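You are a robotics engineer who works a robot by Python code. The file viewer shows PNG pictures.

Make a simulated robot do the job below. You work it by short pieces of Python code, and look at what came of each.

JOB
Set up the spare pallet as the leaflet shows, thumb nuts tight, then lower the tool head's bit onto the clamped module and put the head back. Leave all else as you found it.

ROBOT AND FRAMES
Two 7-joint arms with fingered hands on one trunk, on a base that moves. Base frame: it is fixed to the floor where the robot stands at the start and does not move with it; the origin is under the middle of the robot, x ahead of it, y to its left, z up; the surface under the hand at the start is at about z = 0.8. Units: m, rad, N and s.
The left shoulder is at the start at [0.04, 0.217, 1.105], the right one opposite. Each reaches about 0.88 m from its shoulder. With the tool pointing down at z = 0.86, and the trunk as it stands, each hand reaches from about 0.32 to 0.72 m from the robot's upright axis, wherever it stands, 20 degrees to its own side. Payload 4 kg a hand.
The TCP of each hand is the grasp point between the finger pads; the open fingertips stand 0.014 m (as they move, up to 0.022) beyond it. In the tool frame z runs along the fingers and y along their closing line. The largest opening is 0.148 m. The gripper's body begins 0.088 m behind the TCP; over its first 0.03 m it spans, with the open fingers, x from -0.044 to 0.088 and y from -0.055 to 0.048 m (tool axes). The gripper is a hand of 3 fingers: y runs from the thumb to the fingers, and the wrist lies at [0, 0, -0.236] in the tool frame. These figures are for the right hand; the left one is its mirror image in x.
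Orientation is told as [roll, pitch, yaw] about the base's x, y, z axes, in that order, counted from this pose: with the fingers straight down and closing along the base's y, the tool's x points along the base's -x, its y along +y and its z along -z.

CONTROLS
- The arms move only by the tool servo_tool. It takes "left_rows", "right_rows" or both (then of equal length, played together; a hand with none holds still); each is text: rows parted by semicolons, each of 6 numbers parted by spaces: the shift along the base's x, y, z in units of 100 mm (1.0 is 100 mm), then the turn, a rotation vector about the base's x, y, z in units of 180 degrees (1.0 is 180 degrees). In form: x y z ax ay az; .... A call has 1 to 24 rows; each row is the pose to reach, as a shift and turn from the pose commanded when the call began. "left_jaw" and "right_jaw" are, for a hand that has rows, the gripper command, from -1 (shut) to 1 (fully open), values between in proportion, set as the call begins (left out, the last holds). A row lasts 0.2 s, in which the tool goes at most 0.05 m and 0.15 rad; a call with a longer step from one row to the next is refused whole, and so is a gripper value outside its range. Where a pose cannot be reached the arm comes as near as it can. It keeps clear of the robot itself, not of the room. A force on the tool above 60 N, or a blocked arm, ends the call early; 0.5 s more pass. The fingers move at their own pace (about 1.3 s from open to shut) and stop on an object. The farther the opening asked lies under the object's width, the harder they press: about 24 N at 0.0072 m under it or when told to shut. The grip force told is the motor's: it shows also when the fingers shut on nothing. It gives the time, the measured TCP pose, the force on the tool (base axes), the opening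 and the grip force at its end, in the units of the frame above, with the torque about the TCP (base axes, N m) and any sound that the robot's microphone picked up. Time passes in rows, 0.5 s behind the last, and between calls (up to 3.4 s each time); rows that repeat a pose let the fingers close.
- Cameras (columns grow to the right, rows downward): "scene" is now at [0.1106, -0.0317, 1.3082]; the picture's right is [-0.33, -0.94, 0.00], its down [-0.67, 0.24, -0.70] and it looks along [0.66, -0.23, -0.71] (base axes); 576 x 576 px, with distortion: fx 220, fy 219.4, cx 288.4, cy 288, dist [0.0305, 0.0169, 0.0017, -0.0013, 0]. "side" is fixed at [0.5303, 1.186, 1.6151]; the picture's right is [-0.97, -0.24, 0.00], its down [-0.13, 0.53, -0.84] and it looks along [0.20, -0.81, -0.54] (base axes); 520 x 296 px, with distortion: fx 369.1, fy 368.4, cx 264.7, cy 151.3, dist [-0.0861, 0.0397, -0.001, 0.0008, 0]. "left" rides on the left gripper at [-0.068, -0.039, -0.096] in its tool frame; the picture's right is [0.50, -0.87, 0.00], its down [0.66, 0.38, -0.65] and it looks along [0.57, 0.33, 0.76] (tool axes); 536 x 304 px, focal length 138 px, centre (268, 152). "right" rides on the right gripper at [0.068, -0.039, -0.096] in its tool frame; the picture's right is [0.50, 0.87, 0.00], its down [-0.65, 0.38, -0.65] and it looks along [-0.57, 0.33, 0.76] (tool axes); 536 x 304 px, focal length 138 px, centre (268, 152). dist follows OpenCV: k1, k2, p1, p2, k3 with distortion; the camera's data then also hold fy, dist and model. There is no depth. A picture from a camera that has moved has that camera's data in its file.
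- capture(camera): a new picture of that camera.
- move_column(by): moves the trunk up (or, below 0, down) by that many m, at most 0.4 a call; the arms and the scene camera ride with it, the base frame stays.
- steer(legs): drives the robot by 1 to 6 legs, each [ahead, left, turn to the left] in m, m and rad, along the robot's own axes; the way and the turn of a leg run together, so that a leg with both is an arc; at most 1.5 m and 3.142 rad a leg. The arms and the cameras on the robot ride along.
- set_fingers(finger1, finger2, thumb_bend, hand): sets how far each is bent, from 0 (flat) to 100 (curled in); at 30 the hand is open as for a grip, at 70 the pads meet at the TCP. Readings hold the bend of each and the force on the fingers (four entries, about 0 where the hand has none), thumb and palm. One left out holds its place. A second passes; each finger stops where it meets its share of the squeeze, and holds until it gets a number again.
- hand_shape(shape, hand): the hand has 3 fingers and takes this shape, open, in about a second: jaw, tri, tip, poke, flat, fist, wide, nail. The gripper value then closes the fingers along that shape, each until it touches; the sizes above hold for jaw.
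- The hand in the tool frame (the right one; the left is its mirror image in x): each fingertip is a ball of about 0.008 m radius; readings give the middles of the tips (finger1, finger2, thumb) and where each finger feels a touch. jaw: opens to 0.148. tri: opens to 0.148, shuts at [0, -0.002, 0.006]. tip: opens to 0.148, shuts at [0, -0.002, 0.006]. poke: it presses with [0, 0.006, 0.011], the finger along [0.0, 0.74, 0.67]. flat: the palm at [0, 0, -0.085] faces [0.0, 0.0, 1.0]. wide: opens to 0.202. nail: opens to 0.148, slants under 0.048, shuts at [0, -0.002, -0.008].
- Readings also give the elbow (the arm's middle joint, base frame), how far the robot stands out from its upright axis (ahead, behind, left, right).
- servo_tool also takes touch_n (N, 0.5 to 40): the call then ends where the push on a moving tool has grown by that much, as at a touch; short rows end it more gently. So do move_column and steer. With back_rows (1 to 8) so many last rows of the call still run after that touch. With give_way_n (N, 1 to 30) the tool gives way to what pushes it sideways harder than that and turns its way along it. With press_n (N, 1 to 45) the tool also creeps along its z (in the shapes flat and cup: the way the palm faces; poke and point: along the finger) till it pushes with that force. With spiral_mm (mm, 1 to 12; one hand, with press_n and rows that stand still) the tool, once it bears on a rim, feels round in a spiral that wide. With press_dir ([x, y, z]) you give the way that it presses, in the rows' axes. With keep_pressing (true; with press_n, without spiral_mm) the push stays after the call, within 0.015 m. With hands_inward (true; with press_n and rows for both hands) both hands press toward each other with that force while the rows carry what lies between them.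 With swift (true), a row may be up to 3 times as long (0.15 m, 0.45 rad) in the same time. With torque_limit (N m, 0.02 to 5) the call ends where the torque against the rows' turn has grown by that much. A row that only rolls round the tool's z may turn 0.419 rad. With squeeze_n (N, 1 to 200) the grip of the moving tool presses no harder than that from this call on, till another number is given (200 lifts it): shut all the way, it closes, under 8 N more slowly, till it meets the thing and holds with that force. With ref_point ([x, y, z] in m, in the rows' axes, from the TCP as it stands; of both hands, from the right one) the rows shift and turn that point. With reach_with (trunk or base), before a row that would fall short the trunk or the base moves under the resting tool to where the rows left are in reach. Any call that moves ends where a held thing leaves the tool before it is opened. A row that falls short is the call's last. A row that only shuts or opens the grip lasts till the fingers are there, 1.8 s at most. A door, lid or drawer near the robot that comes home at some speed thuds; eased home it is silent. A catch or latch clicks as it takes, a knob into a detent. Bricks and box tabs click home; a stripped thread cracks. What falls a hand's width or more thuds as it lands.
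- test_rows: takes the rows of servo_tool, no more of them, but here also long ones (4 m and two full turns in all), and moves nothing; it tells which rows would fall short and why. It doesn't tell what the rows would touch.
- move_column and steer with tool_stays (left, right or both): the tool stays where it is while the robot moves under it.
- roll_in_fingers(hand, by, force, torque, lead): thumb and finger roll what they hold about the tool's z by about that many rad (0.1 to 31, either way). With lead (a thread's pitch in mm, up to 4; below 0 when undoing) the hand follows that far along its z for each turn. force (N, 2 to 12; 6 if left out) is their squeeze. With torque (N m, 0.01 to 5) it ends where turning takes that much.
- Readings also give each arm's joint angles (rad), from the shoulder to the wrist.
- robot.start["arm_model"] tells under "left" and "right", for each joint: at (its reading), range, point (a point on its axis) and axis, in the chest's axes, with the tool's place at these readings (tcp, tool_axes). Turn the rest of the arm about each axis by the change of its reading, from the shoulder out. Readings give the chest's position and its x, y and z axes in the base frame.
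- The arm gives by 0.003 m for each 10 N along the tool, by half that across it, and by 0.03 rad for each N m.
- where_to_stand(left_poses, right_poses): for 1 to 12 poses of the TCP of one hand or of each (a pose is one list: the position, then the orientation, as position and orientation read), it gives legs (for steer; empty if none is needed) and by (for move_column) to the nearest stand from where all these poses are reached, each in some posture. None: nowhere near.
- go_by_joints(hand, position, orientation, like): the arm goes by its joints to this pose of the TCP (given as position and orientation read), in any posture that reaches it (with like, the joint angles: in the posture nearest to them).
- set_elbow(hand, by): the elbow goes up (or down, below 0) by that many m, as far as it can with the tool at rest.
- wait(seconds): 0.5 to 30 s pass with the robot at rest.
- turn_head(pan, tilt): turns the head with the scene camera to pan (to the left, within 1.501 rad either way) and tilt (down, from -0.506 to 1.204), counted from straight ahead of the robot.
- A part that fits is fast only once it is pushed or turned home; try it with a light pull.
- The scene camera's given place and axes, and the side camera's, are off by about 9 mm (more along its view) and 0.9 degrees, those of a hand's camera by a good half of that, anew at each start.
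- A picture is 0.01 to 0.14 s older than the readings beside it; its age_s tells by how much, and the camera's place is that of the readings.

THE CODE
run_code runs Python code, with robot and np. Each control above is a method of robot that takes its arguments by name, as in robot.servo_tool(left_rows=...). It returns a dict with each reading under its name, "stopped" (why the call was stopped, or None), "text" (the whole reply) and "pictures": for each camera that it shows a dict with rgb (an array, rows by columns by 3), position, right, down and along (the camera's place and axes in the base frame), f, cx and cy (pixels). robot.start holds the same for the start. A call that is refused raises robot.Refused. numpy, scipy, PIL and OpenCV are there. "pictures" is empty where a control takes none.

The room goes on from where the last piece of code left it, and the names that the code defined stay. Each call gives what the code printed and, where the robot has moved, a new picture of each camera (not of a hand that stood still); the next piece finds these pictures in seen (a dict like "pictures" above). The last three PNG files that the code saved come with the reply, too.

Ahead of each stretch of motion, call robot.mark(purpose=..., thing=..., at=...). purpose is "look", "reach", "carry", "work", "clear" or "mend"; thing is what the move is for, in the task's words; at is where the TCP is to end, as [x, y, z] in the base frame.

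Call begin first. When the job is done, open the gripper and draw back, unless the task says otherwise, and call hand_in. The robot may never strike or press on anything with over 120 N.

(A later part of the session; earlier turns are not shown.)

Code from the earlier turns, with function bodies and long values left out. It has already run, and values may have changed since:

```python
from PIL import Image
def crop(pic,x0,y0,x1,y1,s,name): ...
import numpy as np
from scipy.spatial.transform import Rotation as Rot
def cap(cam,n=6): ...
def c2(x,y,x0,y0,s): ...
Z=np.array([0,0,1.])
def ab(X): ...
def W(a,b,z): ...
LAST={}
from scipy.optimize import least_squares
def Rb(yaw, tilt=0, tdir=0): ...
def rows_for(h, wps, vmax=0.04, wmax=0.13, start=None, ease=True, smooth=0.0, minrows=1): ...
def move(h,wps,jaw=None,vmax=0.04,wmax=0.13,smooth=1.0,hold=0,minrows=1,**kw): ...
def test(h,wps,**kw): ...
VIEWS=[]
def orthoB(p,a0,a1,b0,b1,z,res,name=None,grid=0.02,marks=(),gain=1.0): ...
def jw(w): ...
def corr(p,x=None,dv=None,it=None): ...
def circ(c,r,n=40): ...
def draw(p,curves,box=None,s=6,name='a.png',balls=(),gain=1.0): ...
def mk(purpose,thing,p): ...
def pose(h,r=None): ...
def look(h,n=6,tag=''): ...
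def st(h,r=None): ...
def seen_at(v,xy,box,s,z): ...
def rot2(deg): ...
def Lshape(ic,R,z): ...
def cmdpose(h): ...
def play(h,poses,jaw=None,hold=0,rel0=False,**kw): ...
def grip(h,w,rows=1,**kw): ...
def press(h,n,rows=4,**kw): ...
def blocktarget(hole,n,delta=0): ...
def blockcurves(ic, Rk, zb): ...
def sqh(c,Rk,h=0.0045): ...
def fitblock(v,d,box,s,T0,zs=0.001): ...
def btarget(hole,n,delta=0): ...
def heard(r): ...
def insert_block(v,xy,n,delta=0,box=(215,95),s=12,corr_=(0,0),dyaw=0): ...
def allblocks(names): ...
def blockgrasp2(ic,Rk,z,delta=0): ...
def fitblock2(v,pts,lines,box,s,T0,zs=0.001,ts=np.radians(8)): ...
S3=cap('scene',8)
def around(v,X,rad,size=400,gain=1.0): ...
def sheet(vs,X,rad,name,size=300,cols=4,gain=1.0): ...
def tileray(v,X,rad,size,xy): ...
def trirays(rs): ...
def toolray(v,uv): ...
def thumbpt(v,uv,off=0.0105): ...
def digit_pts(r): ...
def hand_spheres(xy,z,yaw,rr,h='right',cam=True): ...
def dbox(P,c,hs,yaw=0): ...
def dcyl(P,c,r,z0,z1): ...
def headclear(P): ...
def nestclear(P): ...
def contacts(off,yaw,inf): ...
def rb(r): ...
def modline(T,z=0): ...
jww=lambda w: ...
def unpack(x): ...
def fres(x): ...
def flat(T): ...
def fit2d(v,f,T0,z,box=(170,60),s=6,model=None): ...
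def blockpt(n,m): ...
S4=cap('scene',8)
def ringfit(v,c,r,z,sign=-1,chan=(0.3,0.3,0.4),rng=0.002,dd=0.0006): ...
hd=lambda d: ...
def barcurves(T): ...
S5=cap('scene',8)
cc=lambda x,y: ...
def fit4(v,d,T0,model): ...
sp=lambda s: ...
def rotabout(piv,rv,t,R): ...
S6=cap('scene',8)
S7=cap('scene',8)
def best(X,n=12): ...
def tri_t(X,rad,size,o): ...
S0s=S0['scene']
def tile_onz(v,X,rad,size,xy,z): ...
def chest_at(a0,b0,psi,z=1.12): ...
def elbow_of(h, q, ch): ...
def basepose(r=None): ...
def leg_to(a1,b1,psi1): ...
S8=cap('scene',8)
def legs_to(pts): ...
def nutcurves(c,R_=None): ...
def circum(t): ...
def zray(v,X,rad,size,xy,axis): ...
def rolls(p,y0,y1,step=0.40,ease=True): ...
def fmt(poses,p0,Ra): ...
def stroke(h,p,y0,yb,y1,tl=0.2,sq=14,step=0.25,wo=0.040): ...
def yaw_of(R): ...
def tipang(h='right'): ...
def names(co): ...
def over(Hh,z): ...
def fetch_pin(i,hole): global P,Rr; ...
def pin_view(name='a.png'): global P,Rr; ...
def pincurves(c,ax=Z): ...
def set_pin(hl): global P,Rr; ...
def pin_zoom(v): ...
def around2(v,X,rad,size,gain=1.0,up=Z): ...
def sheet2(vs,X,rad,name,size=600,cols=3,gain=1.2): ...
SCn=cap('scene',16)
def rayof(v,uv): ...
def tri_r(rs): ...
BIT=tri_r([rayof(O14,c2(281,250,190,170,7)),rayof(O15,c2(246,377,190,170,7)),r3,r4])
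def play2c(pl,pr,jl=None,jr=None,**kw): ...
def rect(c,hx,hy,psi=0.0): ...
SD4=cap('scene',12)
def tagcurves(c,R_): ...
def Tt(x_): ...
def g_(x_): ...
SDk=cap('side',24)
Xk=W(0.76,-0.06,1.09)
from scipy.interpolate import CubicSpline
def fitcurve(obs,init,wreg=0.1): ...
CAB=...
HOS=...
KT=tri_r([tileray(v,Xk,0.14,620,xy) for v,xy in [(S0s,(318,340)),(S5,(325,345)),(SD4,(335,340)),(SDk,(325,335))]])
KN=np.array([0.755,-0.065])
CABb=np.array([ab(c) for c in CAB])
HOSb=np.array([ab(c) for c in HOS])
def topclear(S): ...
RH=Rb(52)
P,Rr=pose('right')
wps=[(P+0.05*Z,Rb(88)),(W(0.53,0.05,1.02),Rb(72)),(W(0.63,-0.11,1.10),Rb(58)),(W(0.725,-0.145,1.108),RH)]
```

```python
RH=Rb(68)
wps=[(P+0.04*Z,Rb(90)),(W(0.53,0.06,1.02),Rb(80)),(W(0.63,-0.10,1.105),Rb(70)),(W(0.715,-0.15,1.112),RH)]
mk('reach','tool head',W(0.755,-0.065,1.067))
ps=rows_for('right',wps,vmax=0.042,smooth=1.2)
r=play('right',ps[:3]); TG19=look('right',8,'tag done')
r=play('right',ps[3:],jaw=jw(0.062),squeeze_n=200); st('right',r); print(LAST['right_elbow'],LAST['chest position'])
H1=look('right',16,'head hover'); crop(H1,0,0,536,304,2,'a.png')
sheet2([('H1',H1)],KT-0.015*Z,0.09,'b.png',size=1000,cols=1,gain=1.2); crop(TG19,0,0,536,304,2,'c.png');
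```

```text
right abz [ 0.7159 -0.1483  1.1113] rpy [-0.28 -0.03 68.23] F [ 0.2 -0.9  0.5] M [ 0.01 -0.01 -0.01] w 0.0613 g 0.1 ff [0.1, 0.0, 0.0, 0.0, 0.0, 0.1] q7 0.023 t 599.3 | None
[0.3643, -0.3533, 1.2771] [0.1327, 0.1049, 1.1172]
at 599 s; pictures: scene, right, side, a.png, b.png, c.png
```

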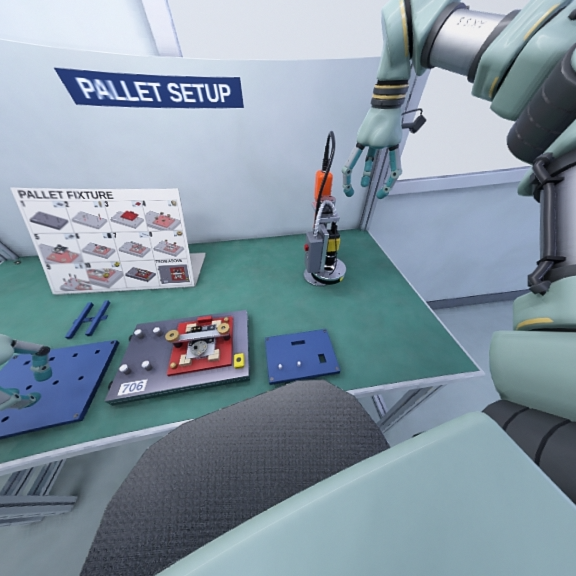

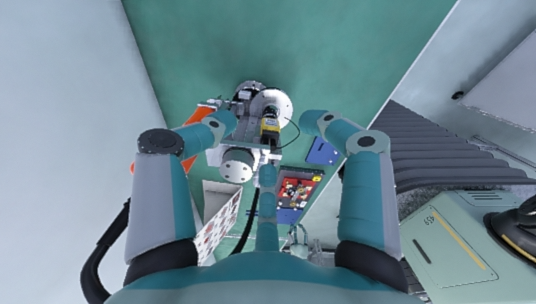

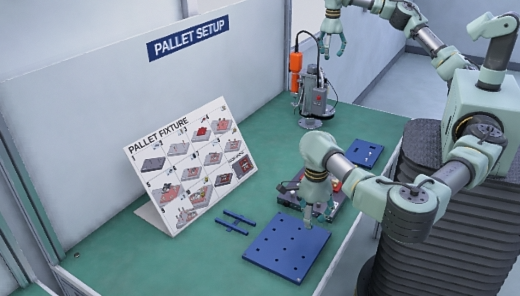

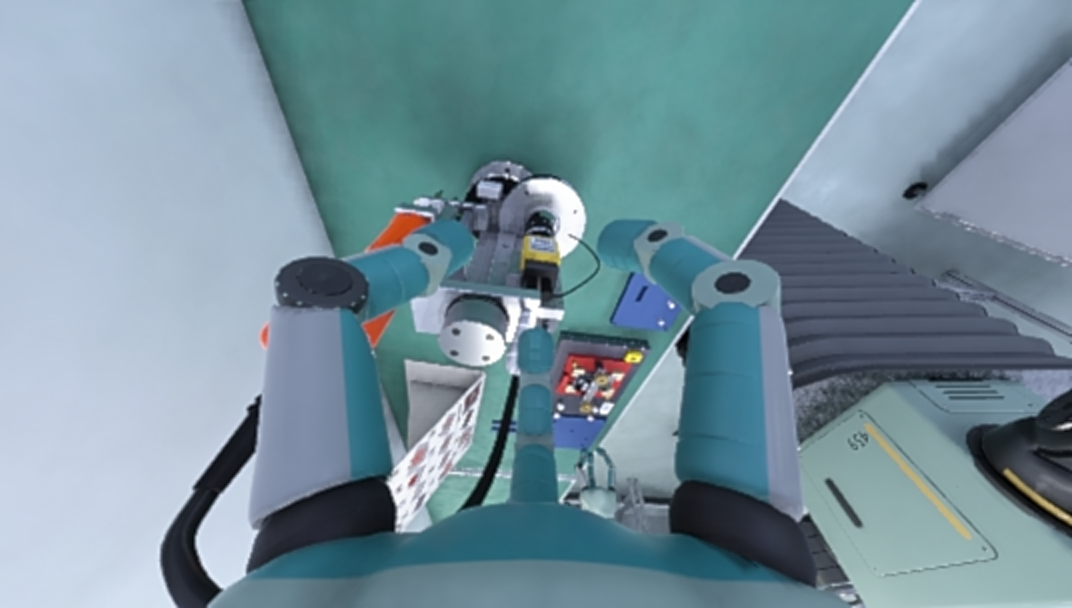

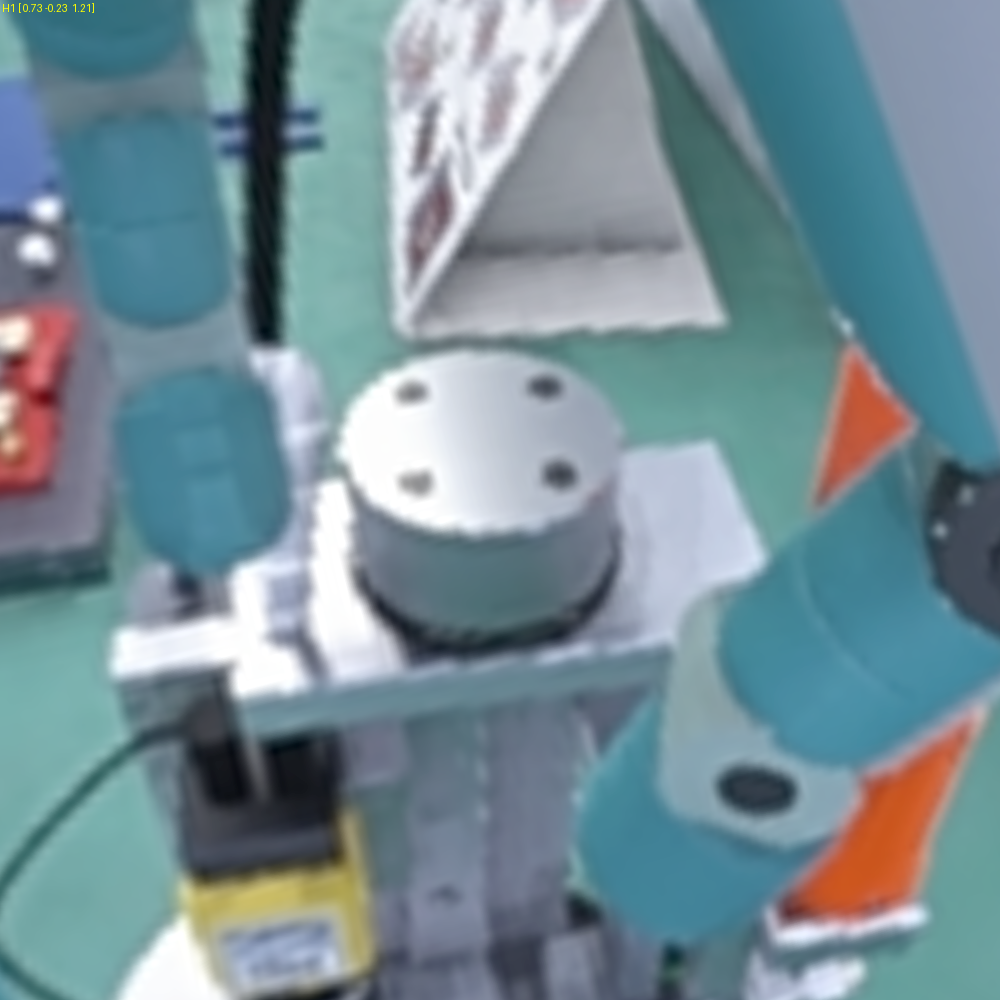

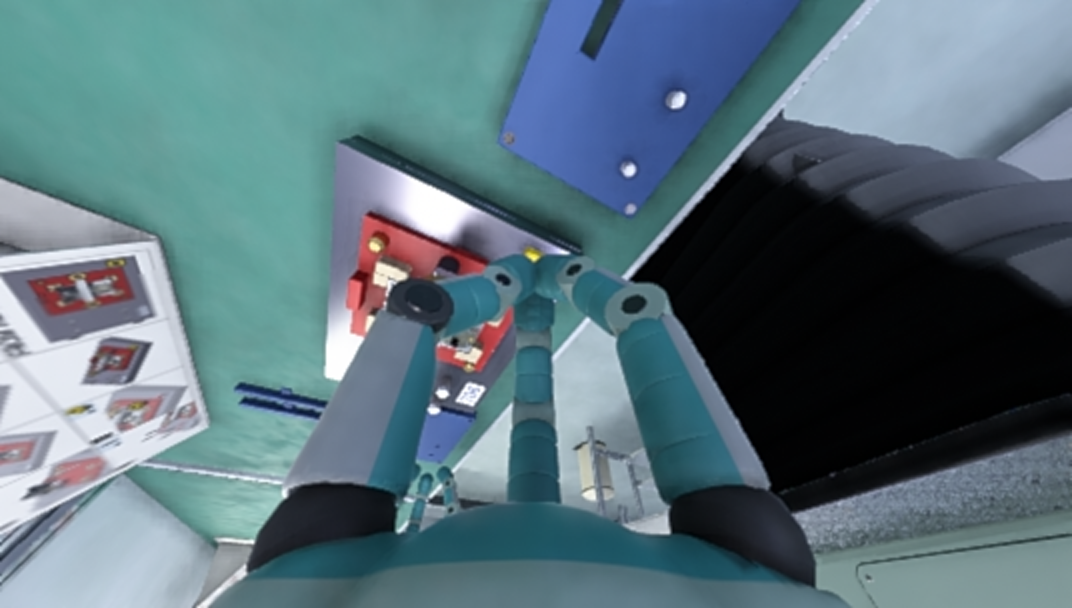

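```python
SC9=cap('scene',24); SC9['hand']='scene'; SD9=cap('side',24); SD9['hand']='side'
Xq=KT-0.015*Z
def ray_(xy): return tileray(H1,Xq,0.09,1000,xy)
def atz(ray,z): o,e=ray; return o+e*(z-o[2])/e[2]
for z in (1.072,1.074,1.076):
    hs=[atz(ray_(xy),z) for xy in [(412,391),(545,386),(560,473),(416,482)]]; c=np.mean(hs,0)
    rim=[atz(ray_(xy),z) for xy in [(341,445),(626,437),(484,349),(487,532)]]
    print(z,ab(c),[round(float(np.linalg.norm(p_-c)),4) for p_ in rim],[round(float(np.linalg.norm(p_-c)),4) for p_ in hs])
for z in (1.046,1.048): print('plate',z,[ab(atz(ray_(xy),z)) for xy in [(232,700),(668,643),(713,443),(325,483),(490,655)]])
sheet2([('SC9',SC9),('SD9',SD9)],Xq,0.08,'a.png',size=700,cols=2,gain=1.2)
a=orthoB(corr(SC9),0.40,0.64,0.16,0.50,0.85,0.0004,grid=0); Image.fromarray(a).save('b.png')
crop(VIEWS[4],130,0,250,120,7,'c.png');
```

```text
1.072 [ 0.7524 -0.0595  1.072 ] [0.0252, 0.0253, 0.0248, 0.0256] [0.0176, 0.0173, 0.0173, 0.0176]
1.074 [ 0.752  -0.0619  1.074 ] [0.0248, 0.0249, 0.0244, 0.0253] [0.0174, 0.0171, 0.0171, 0.0173]
1.076 [ 0.7517 -0.0643  1.076 ] [0.0244, 0.0245, 0.024, 0.0249] [0.0171, 0.0168, 0.0168, 0.0171]
plate 1.046 [array([ 0.7042, -0.0912,  1.046 ]), array([ 0.7798, -0.0916,  1.046 ]), array([ 0.8038, -0.0405,  1.046 ]), array([ 0.7233, -0.0392,  1.046 ]), array([ 0.7485, -0.0889,  1.046 ])]
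plate 1.048 [array([ 0.7044, -0.0928,  1.048 ]), array([ 0.7792, -0.0932,  1.048 ]), array([ 0.8029, -0.0427,  1.048 ]), array([ 0.7233, -0.0414,  1.048 ]), array([ 0.7483, -0.0906,  1.048 ])]
at 599 s; pictures: a.png, b.png, c.png
```

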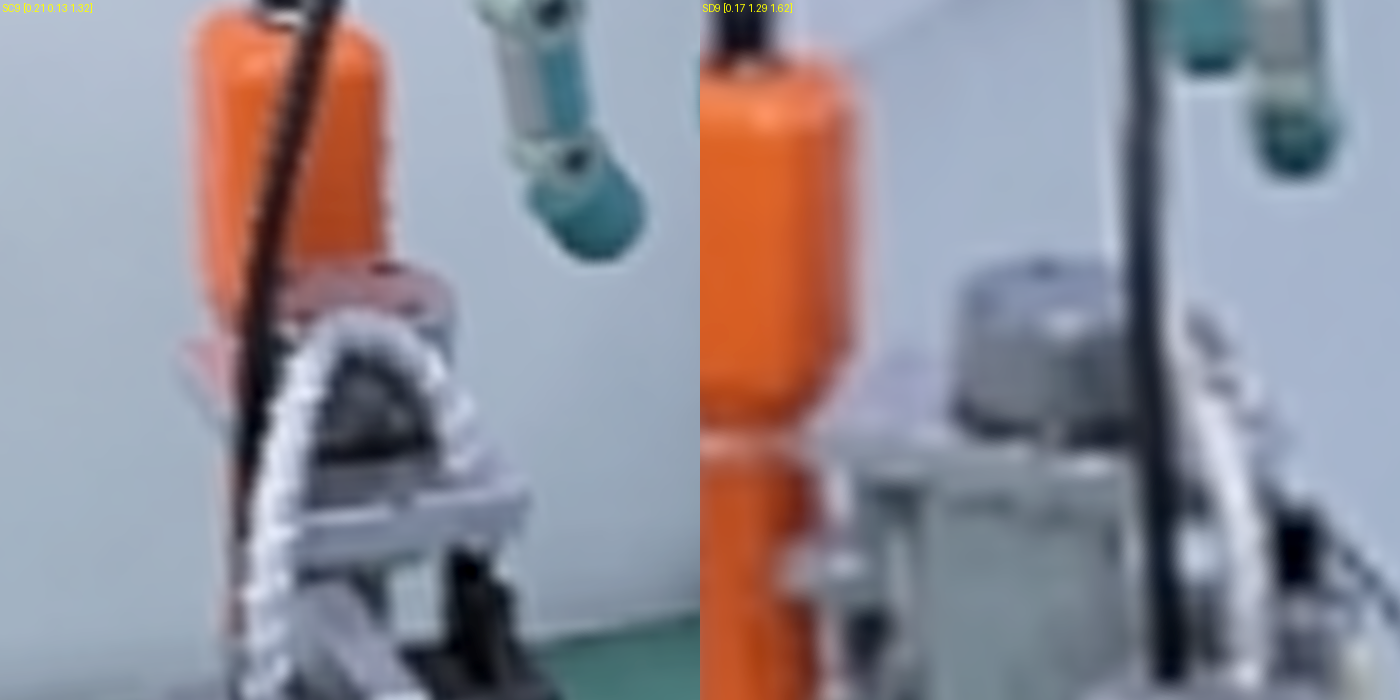

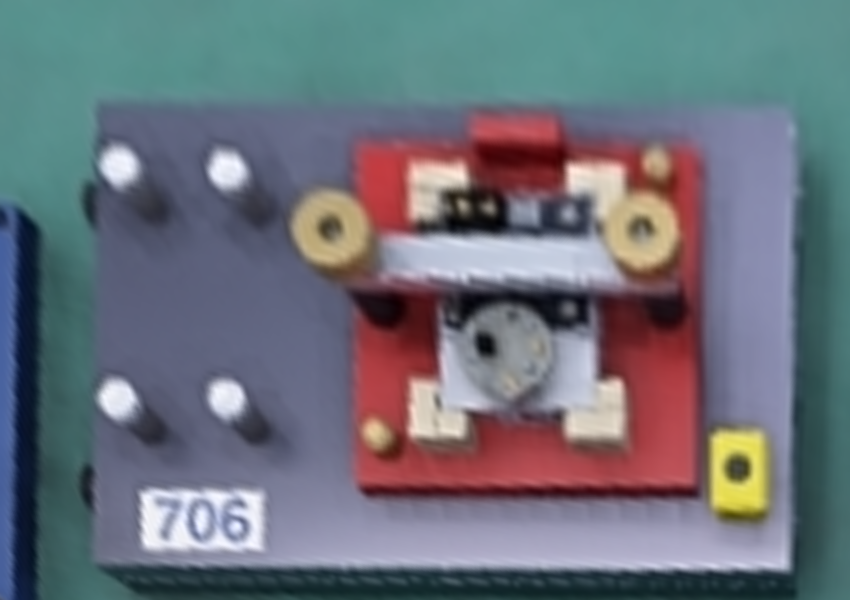

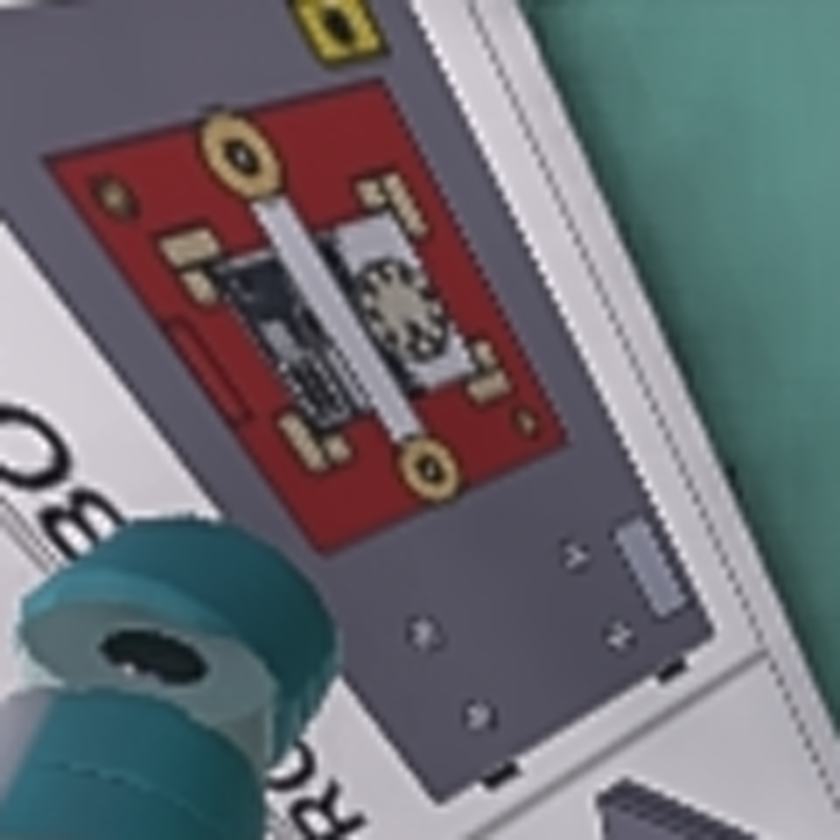

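```python
KN=np.array([0.752,-0.063])
def tilted(S,c,tilt,tdir):
    dv=np.array([np.cos(np.radians(tdir)),np.sin(np.radians(tdir)),0]); Rm=Rot.from_rotvec(np.cross([0,0,-1.],dv)*np.radians(tilt)).as_matrix()
    return np.c_[(S[:,:3]-c)@Rm.T+c,S[:,3]]
def topclear(S):
    d=lambda C,r_:(np.linalg.norm(S[:,None,:3]-C[None],axis=2)-S[:,3:4]-r_).min()
    return dict(driver=dbox(S,np.array([0.8375,-0.079,1.08]),np.array([0.019,0.019,0.033]),0),hose=d(HOSb,0.0045),cable=d(CABb,0.004))
for tl,td in [(0,0),(6,0),(6,40),(9,20)]:
  for yw in (55,62,68,74):
    o=[]
    for r_ in (0.0365,0.0305):
        S=tilted(hand_spheres(KN,1.069,yw,[r_]*3,cam=False)[:54],np.r_[KN,1.064],tl,td); o.append({k:round(float(v)*1000) for k,v in topclear(S).items()})
    print(tl,td,yw,o)
im=draw(H1,[CAB,HOS,circ(W(*KN,1.075),0.0248),circ(W(*KN,1.047),0.0248),rect(W(0.8375,-0.079,1.113),0.019,0.019,0),rect(W(0.8375,-0.079,1.05),0.019,0.019,0),BIT[None]],box=(110,70,310,270),s=6,name='a.png')
```

```text
0 0 55 [{'driver': 4, 'hose': -9, 'cable': 14}, {'driver': 7, 'hose': -7, 'cable': 14}]
0 0 62 [{'driver': 0, 'hose': -5, 'cable': 16}, {'driver': 3, 'hose': -4, 'cable': 16}]
0 0 68 [{'driver': -3, 'hose': -1, 'cable': 14}, {'driver': 0, 'hose': 0, 'cable': 16}]
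0 0 74 [{'driver': -5, 'hose': 3, 'cable': 11}, {'driver': -2, 'hose': 3, 'cable': 13}]
6 0 55 [{'driver': 10, 'hose': -10, 'cable': 16}, {'driver': 12, 'hose': -9, 'cable': 16}]
6 0 62 [{'driver': 6, 'hose': -5, 'cable': 13}, {'driver': 9, 'hose': -5, 'cable': 13}]
6 0 68 [{'driver': 4, 'hose': -1, 'cable': 10}, {'driver': 6, 'hose': -1, 'cable': 10}]
6 0 74 [{'driver': 2, 'hose': 3, 'cable': 8}, {'driver': 5, 'hose': 2, 'cable': 8}]
6 40 55 [{'driver': 9, 'hose': -10, 'cable': 13}, {'driver': 11, 'hose': -8, 'cable': 13}]
6 40 62 [{'driver': 4, 'hose': -5, 'cable': 10}, {'driver': 7, 'hose': -4, 'cable': 10}]
6 40 68 [{'driver': 2, 'hose': -1, 'cable': 7}, {'driver': 4, 'hose': -1, 'cable': 7}]
6 40 74 [{'driver': 0, 'hose': 2, 'cable': 4}, {'driver': 3, 'hose': 3, 'cable': 4}]
9 20 55 [{'driver': 12, 'hose': -10, 'cable': 9}, {'driver': 15, 'hose': -9, 'cable': 9}]
9 20 62 [{'driver': 9, 'hose': -6, 'cable': 7}, {'driver': 11, 'hose': -5, 'cable': 7}]
9 20 68 [{'driver': 6, 'hose': -2, 'cable': 5}, {'driver': 9, 'hose': -1, 'cable': 5}]
9 20 74 [{'driver': 5, 'hose': 2, 'cable': 2}, {'driver': 7, 'hose': 2, 'cable': 2}]
at 599 s; pictures: a.png
```

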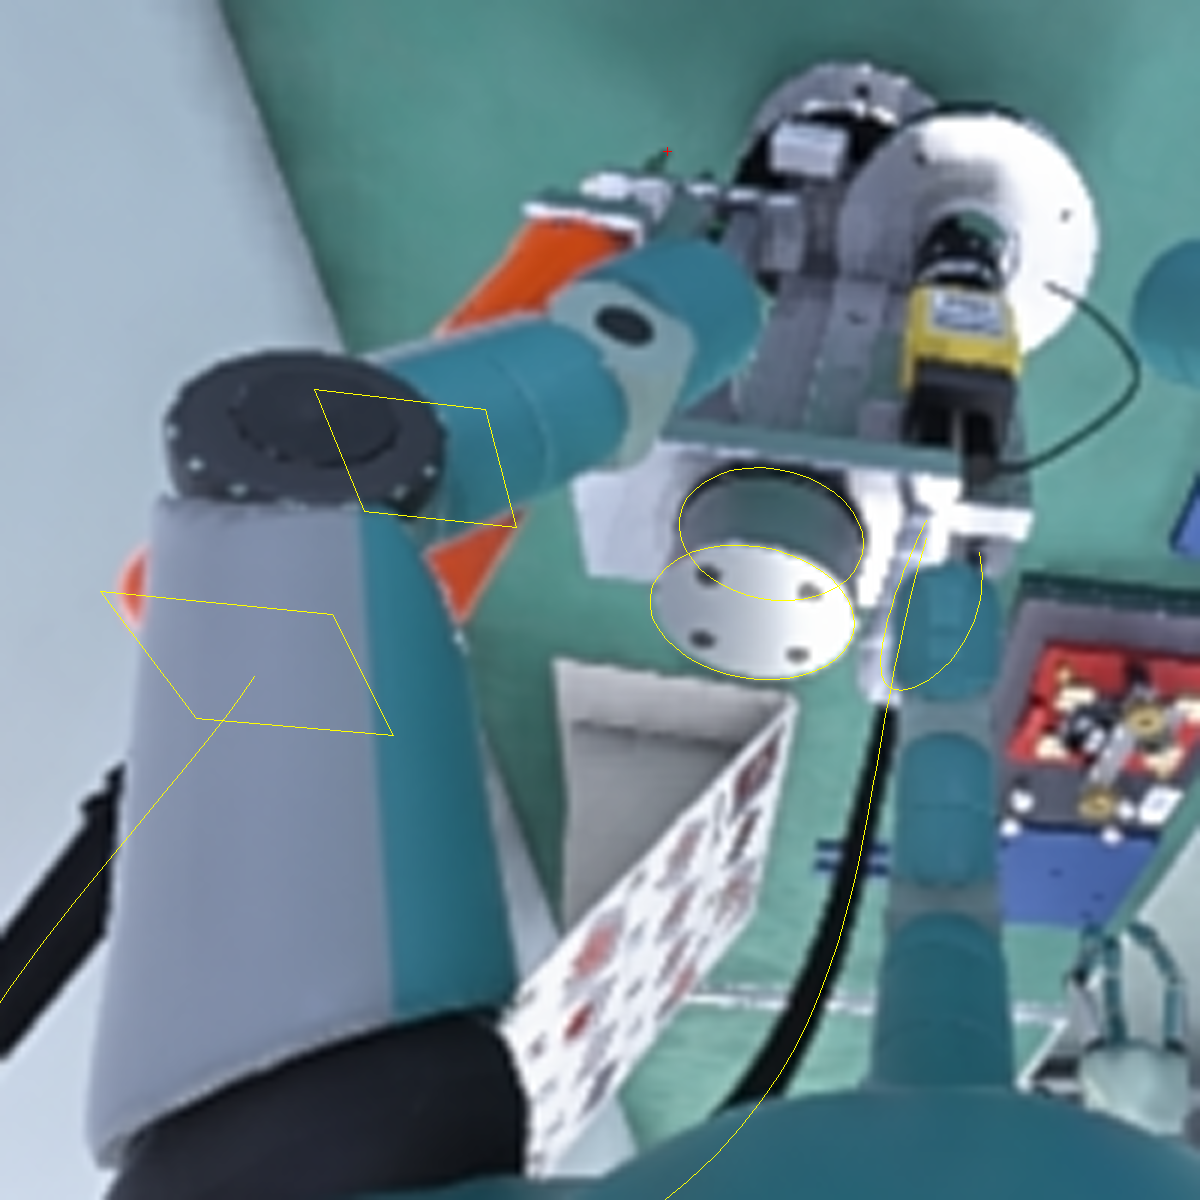

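```python
RH=Rb(72,6,10); zt_=RH[:,2]
G=W(*KN,1.0635)-RH@np.array([-0.001,-0.0005,0.0055]); print(ab(G))
pre=G-0.033*zt_
r=move('right',[(W(0.752,-0.135,1.105),RH)],vmax=0.025); st('right')
r=move('right',[(pre,RH)],vmax=0.012,touch_n=3); st('right',r)
H2=look('right',12,'head pre'); crop(H2,0,0,536,304,2,'b.png')
draw(H2,[circ(W(*KN,1.075),0.0248),circ(W(*KN,1.047),0.0248),rect(W(0.8375,-0.079,1.113),0.019,0.019,0),BIT[None],HOS],box=(190,50,350,190),s=7,name='a.png')
SC10=cap('scene',12); SC10['hand']='scene'; SD10=cap('side',12); SD10['hand']='side'; sheet2([('SC',SC10),('SD',SD10)],W(0.76,-0.065,1.13),0.12,'c.png',size=700,cols=2,gain=1.2)
```

```text
[ 0.7507 -0.0639  1.0689]
right abz [ 0.7514 -0.1352  1.105 ] rpy [-5.22 -2.8  72.  ] F [-0.9 -0.1 -0.3] M [-0.   -0.05  0.02] w 0.0613 g 0.0 ff [0.0, 0.1, 0.0, 0.1, 0.1, 0.0] q7 0.023 t 600.6 | None
right abz [ 0.7473 -0.0644  1.1018] rpy [-5.21 -2.81 71.97] F [ 0.1 -0.1 -0.1] M [0.02 0.02 0.  ] w 0.0612 g 0.0 ff [0.1, 0.1, 0.0, 0.0, 0.0, 0.0] q7 0.195 t 604.4 | None
at 604 s; pictures: scene, right, side, b.png, a.png, c.png
```

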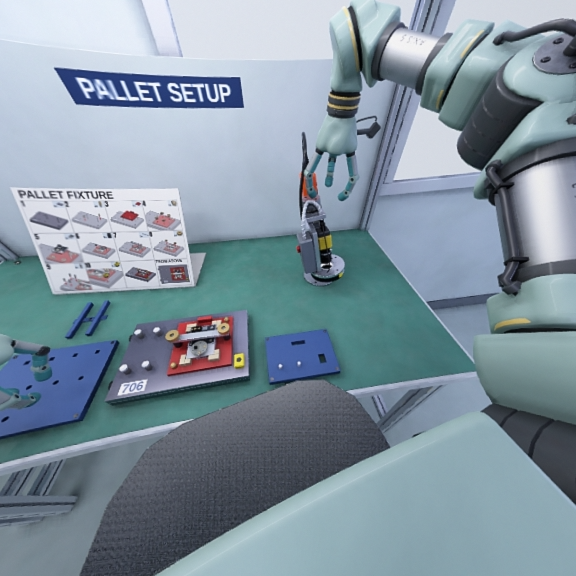

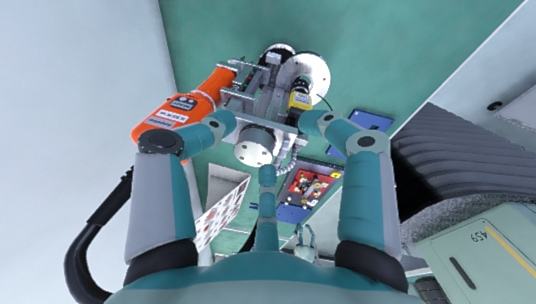

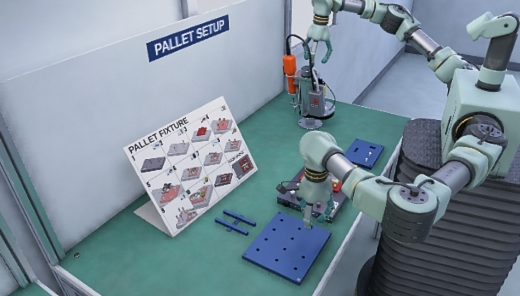

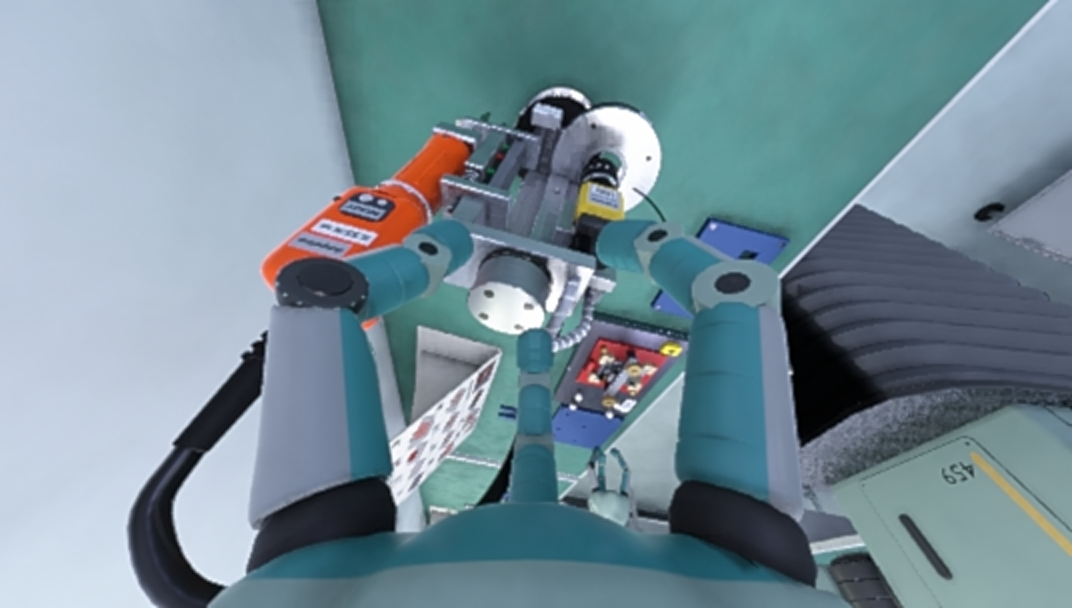

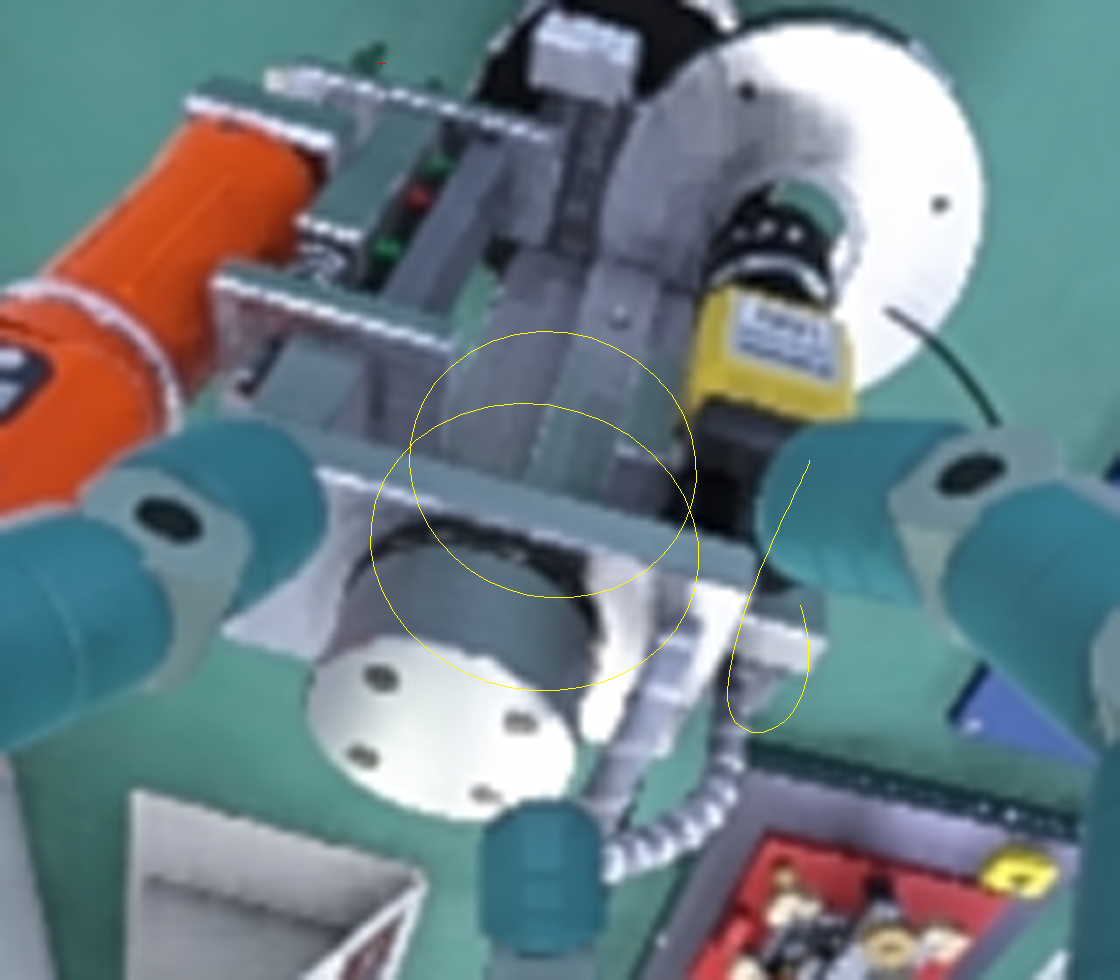

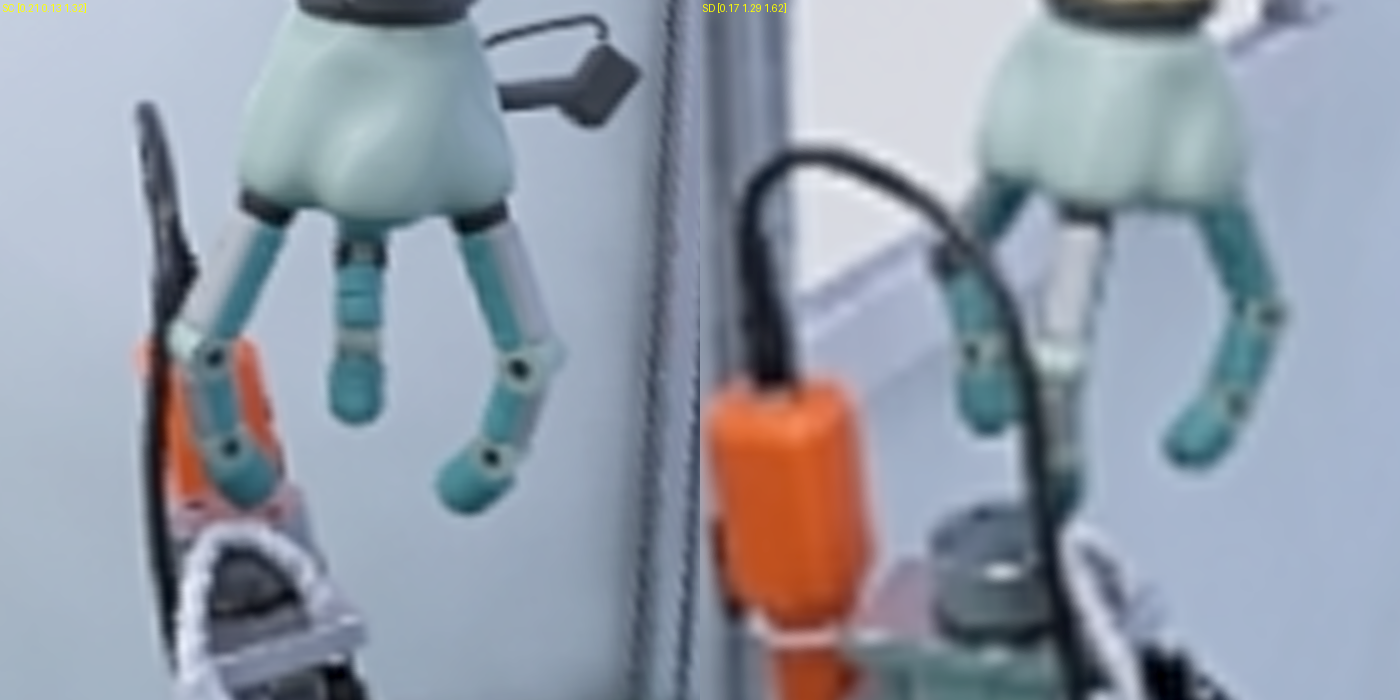

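```python
SC11=cap('scene',24); SC11['hand']='scene'; SD11=cap('side',24); SD11['hand']='side'; LP12=look('left',16,'head tilt'); H3=look('right',16,'head tilt')
print(np.abs(SC11['rgb'].astype(int)-SC10['rgb']).max(), np.abs(H3['rgb'].astype(int)-H2['rgb']).mean())
Xm_=W(0.75,-0.05,0.99)
sheet2([('SC9',SC9),('SC11',SC11),('SD9',SD9),('SD11',SD11)],Xm_,0.24,'a.png',size=800,cols=2,gain=1.2)
sheet2([('SC9',SC9),('SC11',SC11),('SD9',SD9),('SD11',SD11)],W(0.75,-0.06,0.86),0.09,'b.png',size=600,cols=2,gain=1.3)
print({k:v for k,v in LAST.items() if k.startswith('right')})
```

```text
2 0.7299583496988741
{'right_position': [0.6985, -0.274, 1.1015], 'right_orientation': [-0.089, -0.049, 0.964], 'right_force': [0.1, -0.1, -0.1], 'right_moment': [0.02, 0.01, 0.0], 'right_gripper_width': 0.0612, 'right_grip_force': 0.0, 'right_shape': 'tip', 'right_bend': [53.0, 53.0, 53.0], 'right_finger forces': [0.1, 0.1, 0.0, 0.0, 0.0, 0.0], 'right_fingertips': [[0.0345, 0.0203, 0.0062], [-0.0342, 0.0206, 0.0058], [-0.0002, -0.0394, 0.0064]], 'right_joint angles': [2.114, 0.578, -1.929, 1.021, -1.897, 2.058, 0.195], 'right_elbow': [0.4039, -0.3213, 1.2715], "right joints allow a turn about the tool's z of": [3.142, -3.142]}
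at 604 s; pictures: a.png, b.png
```

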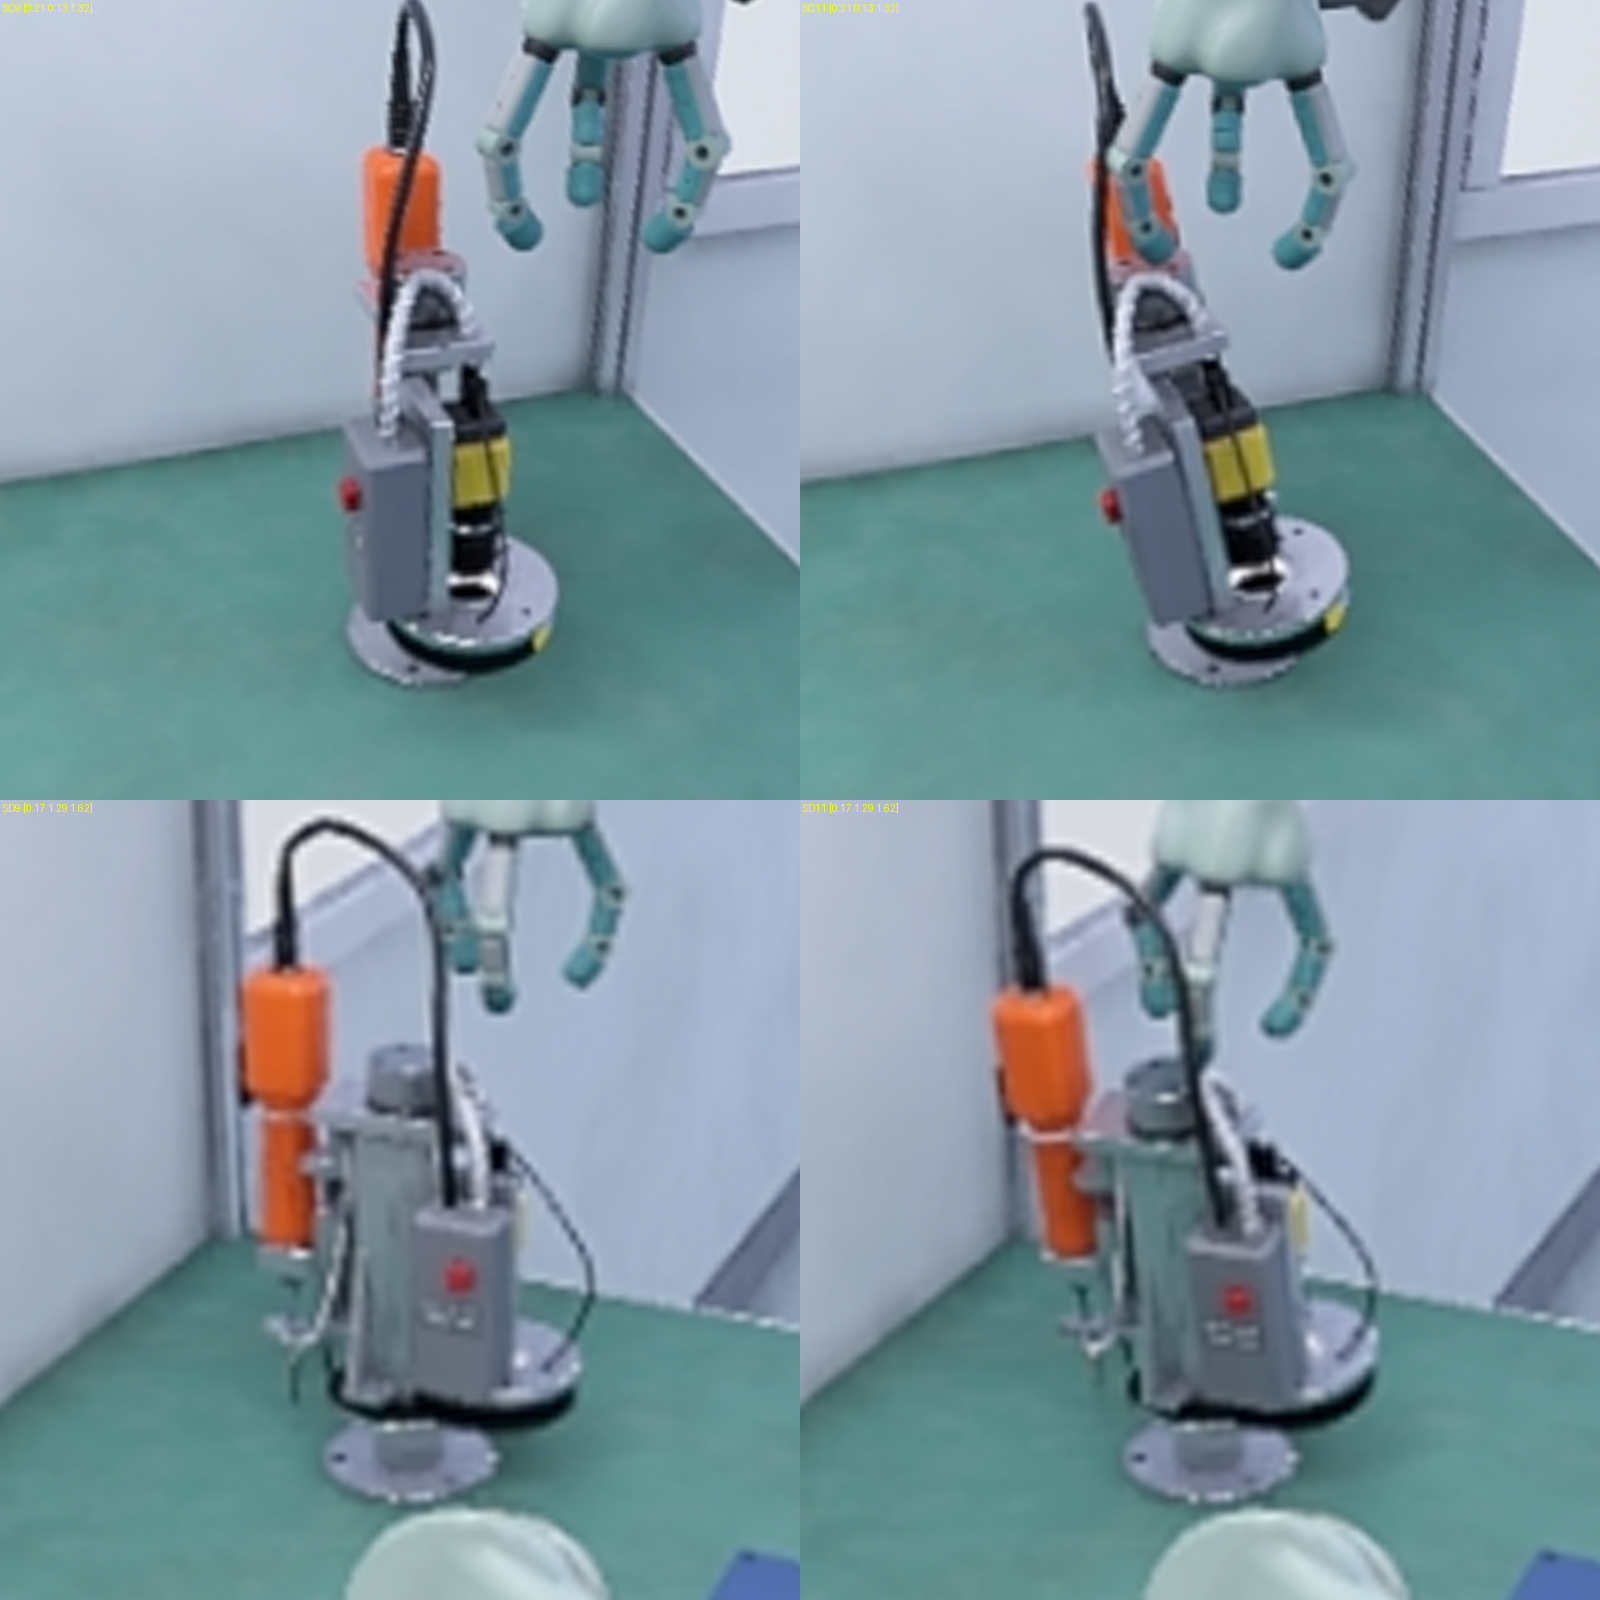

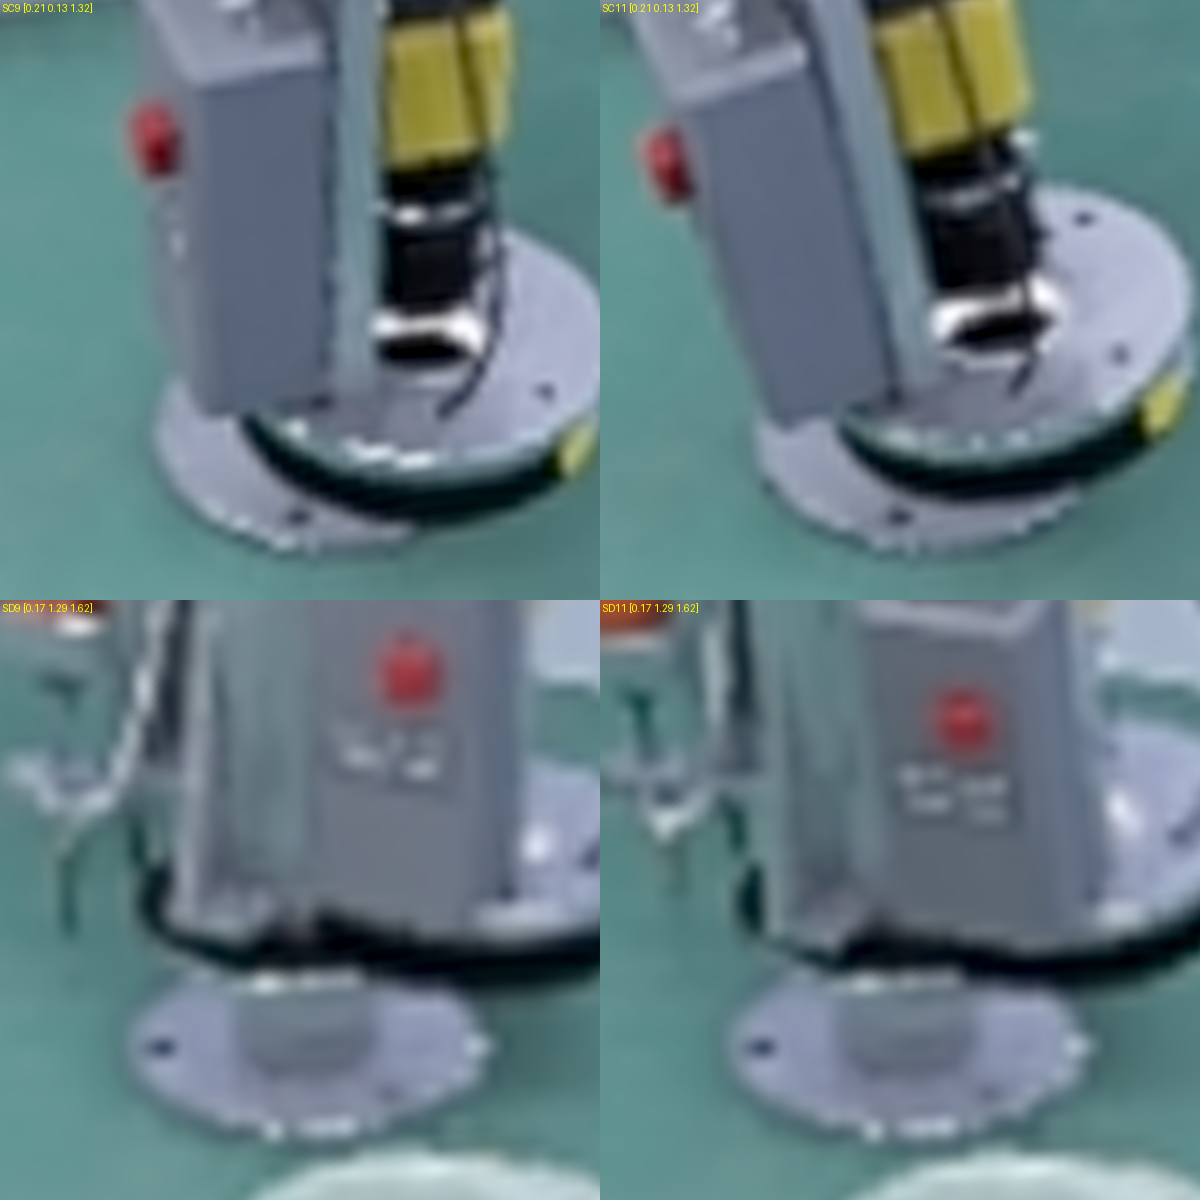

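```python
HF={}
for k,xy in dict(hFL=(412,391),hBL=(545,386),hBR=(560,473),hFR=(416,482)).items(): HF[k]=atz(ray_(xy),1.075)
HF['rs1']=seen_at(H1,(922,158),(110,70),6,0.882); HF['rs2']=seen_at(H1,(1066,215),(110,70),6,0.882); HF['bit']=BIT
HF['btn']=tri_r([tileray(SC9,Xm_,0.24,800,(350,495)),tileray(SD9,Xm_,0.24,800,(460,477))])
HF['drv']=tri_r([tileray(SC9,Xm_,0.24,800,(400,150)),tileray(SD9,Xm_,0.24,800,(287,168))])
HF['box']=tri_r([tileray(SC9,Xm_,0.24,800,(372,472)),tileray(SD9,Xm_,0.24,800,(490,430))])
print({k:ab(v) for k,v in HF.items()})
piv0=W(0.752,-0.063,0.853)
def fithead(rays,x0=None,prior=None):
    def Th(x_): return Rot.from_rotvec(x_[3:]).as_matrix(),x_[:3]
    def f(x_):
        Rm,t_=Th(x_); o=[]
        for k,(o_,e_),s_ in rays: o.append(np.cross(piv0+t_+Rm@(HF[k]-piv0)-o_,e_)/s_)
        return np.concatenate(o)
    so=least_squares(f,np.zeros(6) if x0 is None else x0,x_scale=0.001); print('shift mm',(ab(so.x[:3])*1000).round(1),'rot deg (a,b,z)',np.degrees(ab(so.x[3:])).round(2),'res',np.linalg.norm(so.fun.reshape(-1,3),axis=1).round(1)); return so.x
def HT(x_,X_): return piv0+x_[:3]+(np.array(X_)-piv0)@Rot.from_rotvec(x_[3:]).as_matrix().T
rr=lambda xy:rayof(H2,c2(*xy,190,50,7))
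rays=[('hBR',rr((381,678)),.0005),('hFR',rr((520,721)),.0005),('hFL',rr((487,795)),.0005),('hBL',rr((362,757)),.0005),('rs1',rr((748,90)),.001),('rs2',rr((940,204)),.001),('bit',rr((381,47)),.0015),
 ('btn',tileray(SC11,Xm_,0.24,800,(308,507)),.002),('btn',tileray(SD11,Xm_,0.24,800,(438,502)),.002),('drv',tileray(SD11,Xm_,0.24,800,(232,190)),.002),('box',tileray(SC11,Xm_,0.24,800,(328,482)),.002)]
xh=fithead(rays)
print('knob',ab(HT(xh,W(*KN,1.075))),'bit',ab(HT(xh,BIT)))
P,Rr=pose('right'); Cn=np.array([ab(c) for c in HT(xh,CAB)]); Hn=np.array([ab(c) for c in HT(xh,HOS)])
S=tilted(hand_spheres(ab(P)[:2],P[2],72,[0.04]*3,cam=False),ab(P),6,10)
for nm,C_,r_ in (('cable',Cn,0.004),('hose',Hn,0.0045)):
    D=np.linalg.norm(S[:,None,:3]-C_[None],axis=2)-S[:,3:4]-r_; i,j=np.unravel_index(D.argmin(),D.shape); print(nm,D.min().round(4),i,S[i].round(4),C_[j])
draw(H2,[HT(xh,c) for c in [circ(W(*KN,1.075),0.0248),circ(W(*KN,1.047),0.0248),rect(W(0.8375,-0.079,1.113),0.019,0.019,0),BIT[None],HOS,CAB]],box=(60,30,360,304),s=4,name='a.png')
sheet2([('SC11',SC11),('SD11',SD11)],W(0.735,-0.01,1.12),0.06,'b.png',size=800,cols=2,gain=1.3)
```

```text
[ 0.6911 -0.0021  0.9699] [0.0, 0.0]
[ 0.8359 -0.0783  1.1153] [0.6, 0.6]
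[ 0.675  -0.0103  0.9966] [2.5, 2.5]
{'hFL': array([ 0.741 , -0.0497,  1.075 ]), 'hBL': array([ 0.7649, -0.0524,  1.075 ]), 'hBR': array([ 0.7627, -0.0761,  1.075 ]), 'hFR': array([ 0.7387, -0.0743,  1.075 ]), 'rs1': array([ 0.7223, -0.1139,  0.882 ]), 'rs2': array([ 0.6619, -0.1002,  0.882 ]), 'bit': array([ 0.8368, -0.0792,  0.822 ]), 'btn': array([ 0.6911, -0.0021,  0.9699]), 'drv': array([ 0.8359, -0.0783,  1.1153]), 'box': array([ 0.675 , -0.0103,  0.9966])}
shift mm [0.6 0.6 3.6] rot deg (a,b,z) [-10.4    2.27   0.03] res [0.2 0.4 0.4 0.7 0.4 0.1 0.3 1.  0.4 1.2 1.8]
knob [ 0.7613 -0.0223  1.0747] bit [ 0.8361 -0.0841  0.8257]
cable -0.0044 29 [ 0.7295 -0.0026  1.1453  0.0115] [0.7363 0.0061 1.1441]
hose 0.0063 18 [ 0.7395 -0.0252  1.0967  0.0085] [ 0.7294 -0.0198  1.0811]
at 604 s; pictures: a.png, b.png
```

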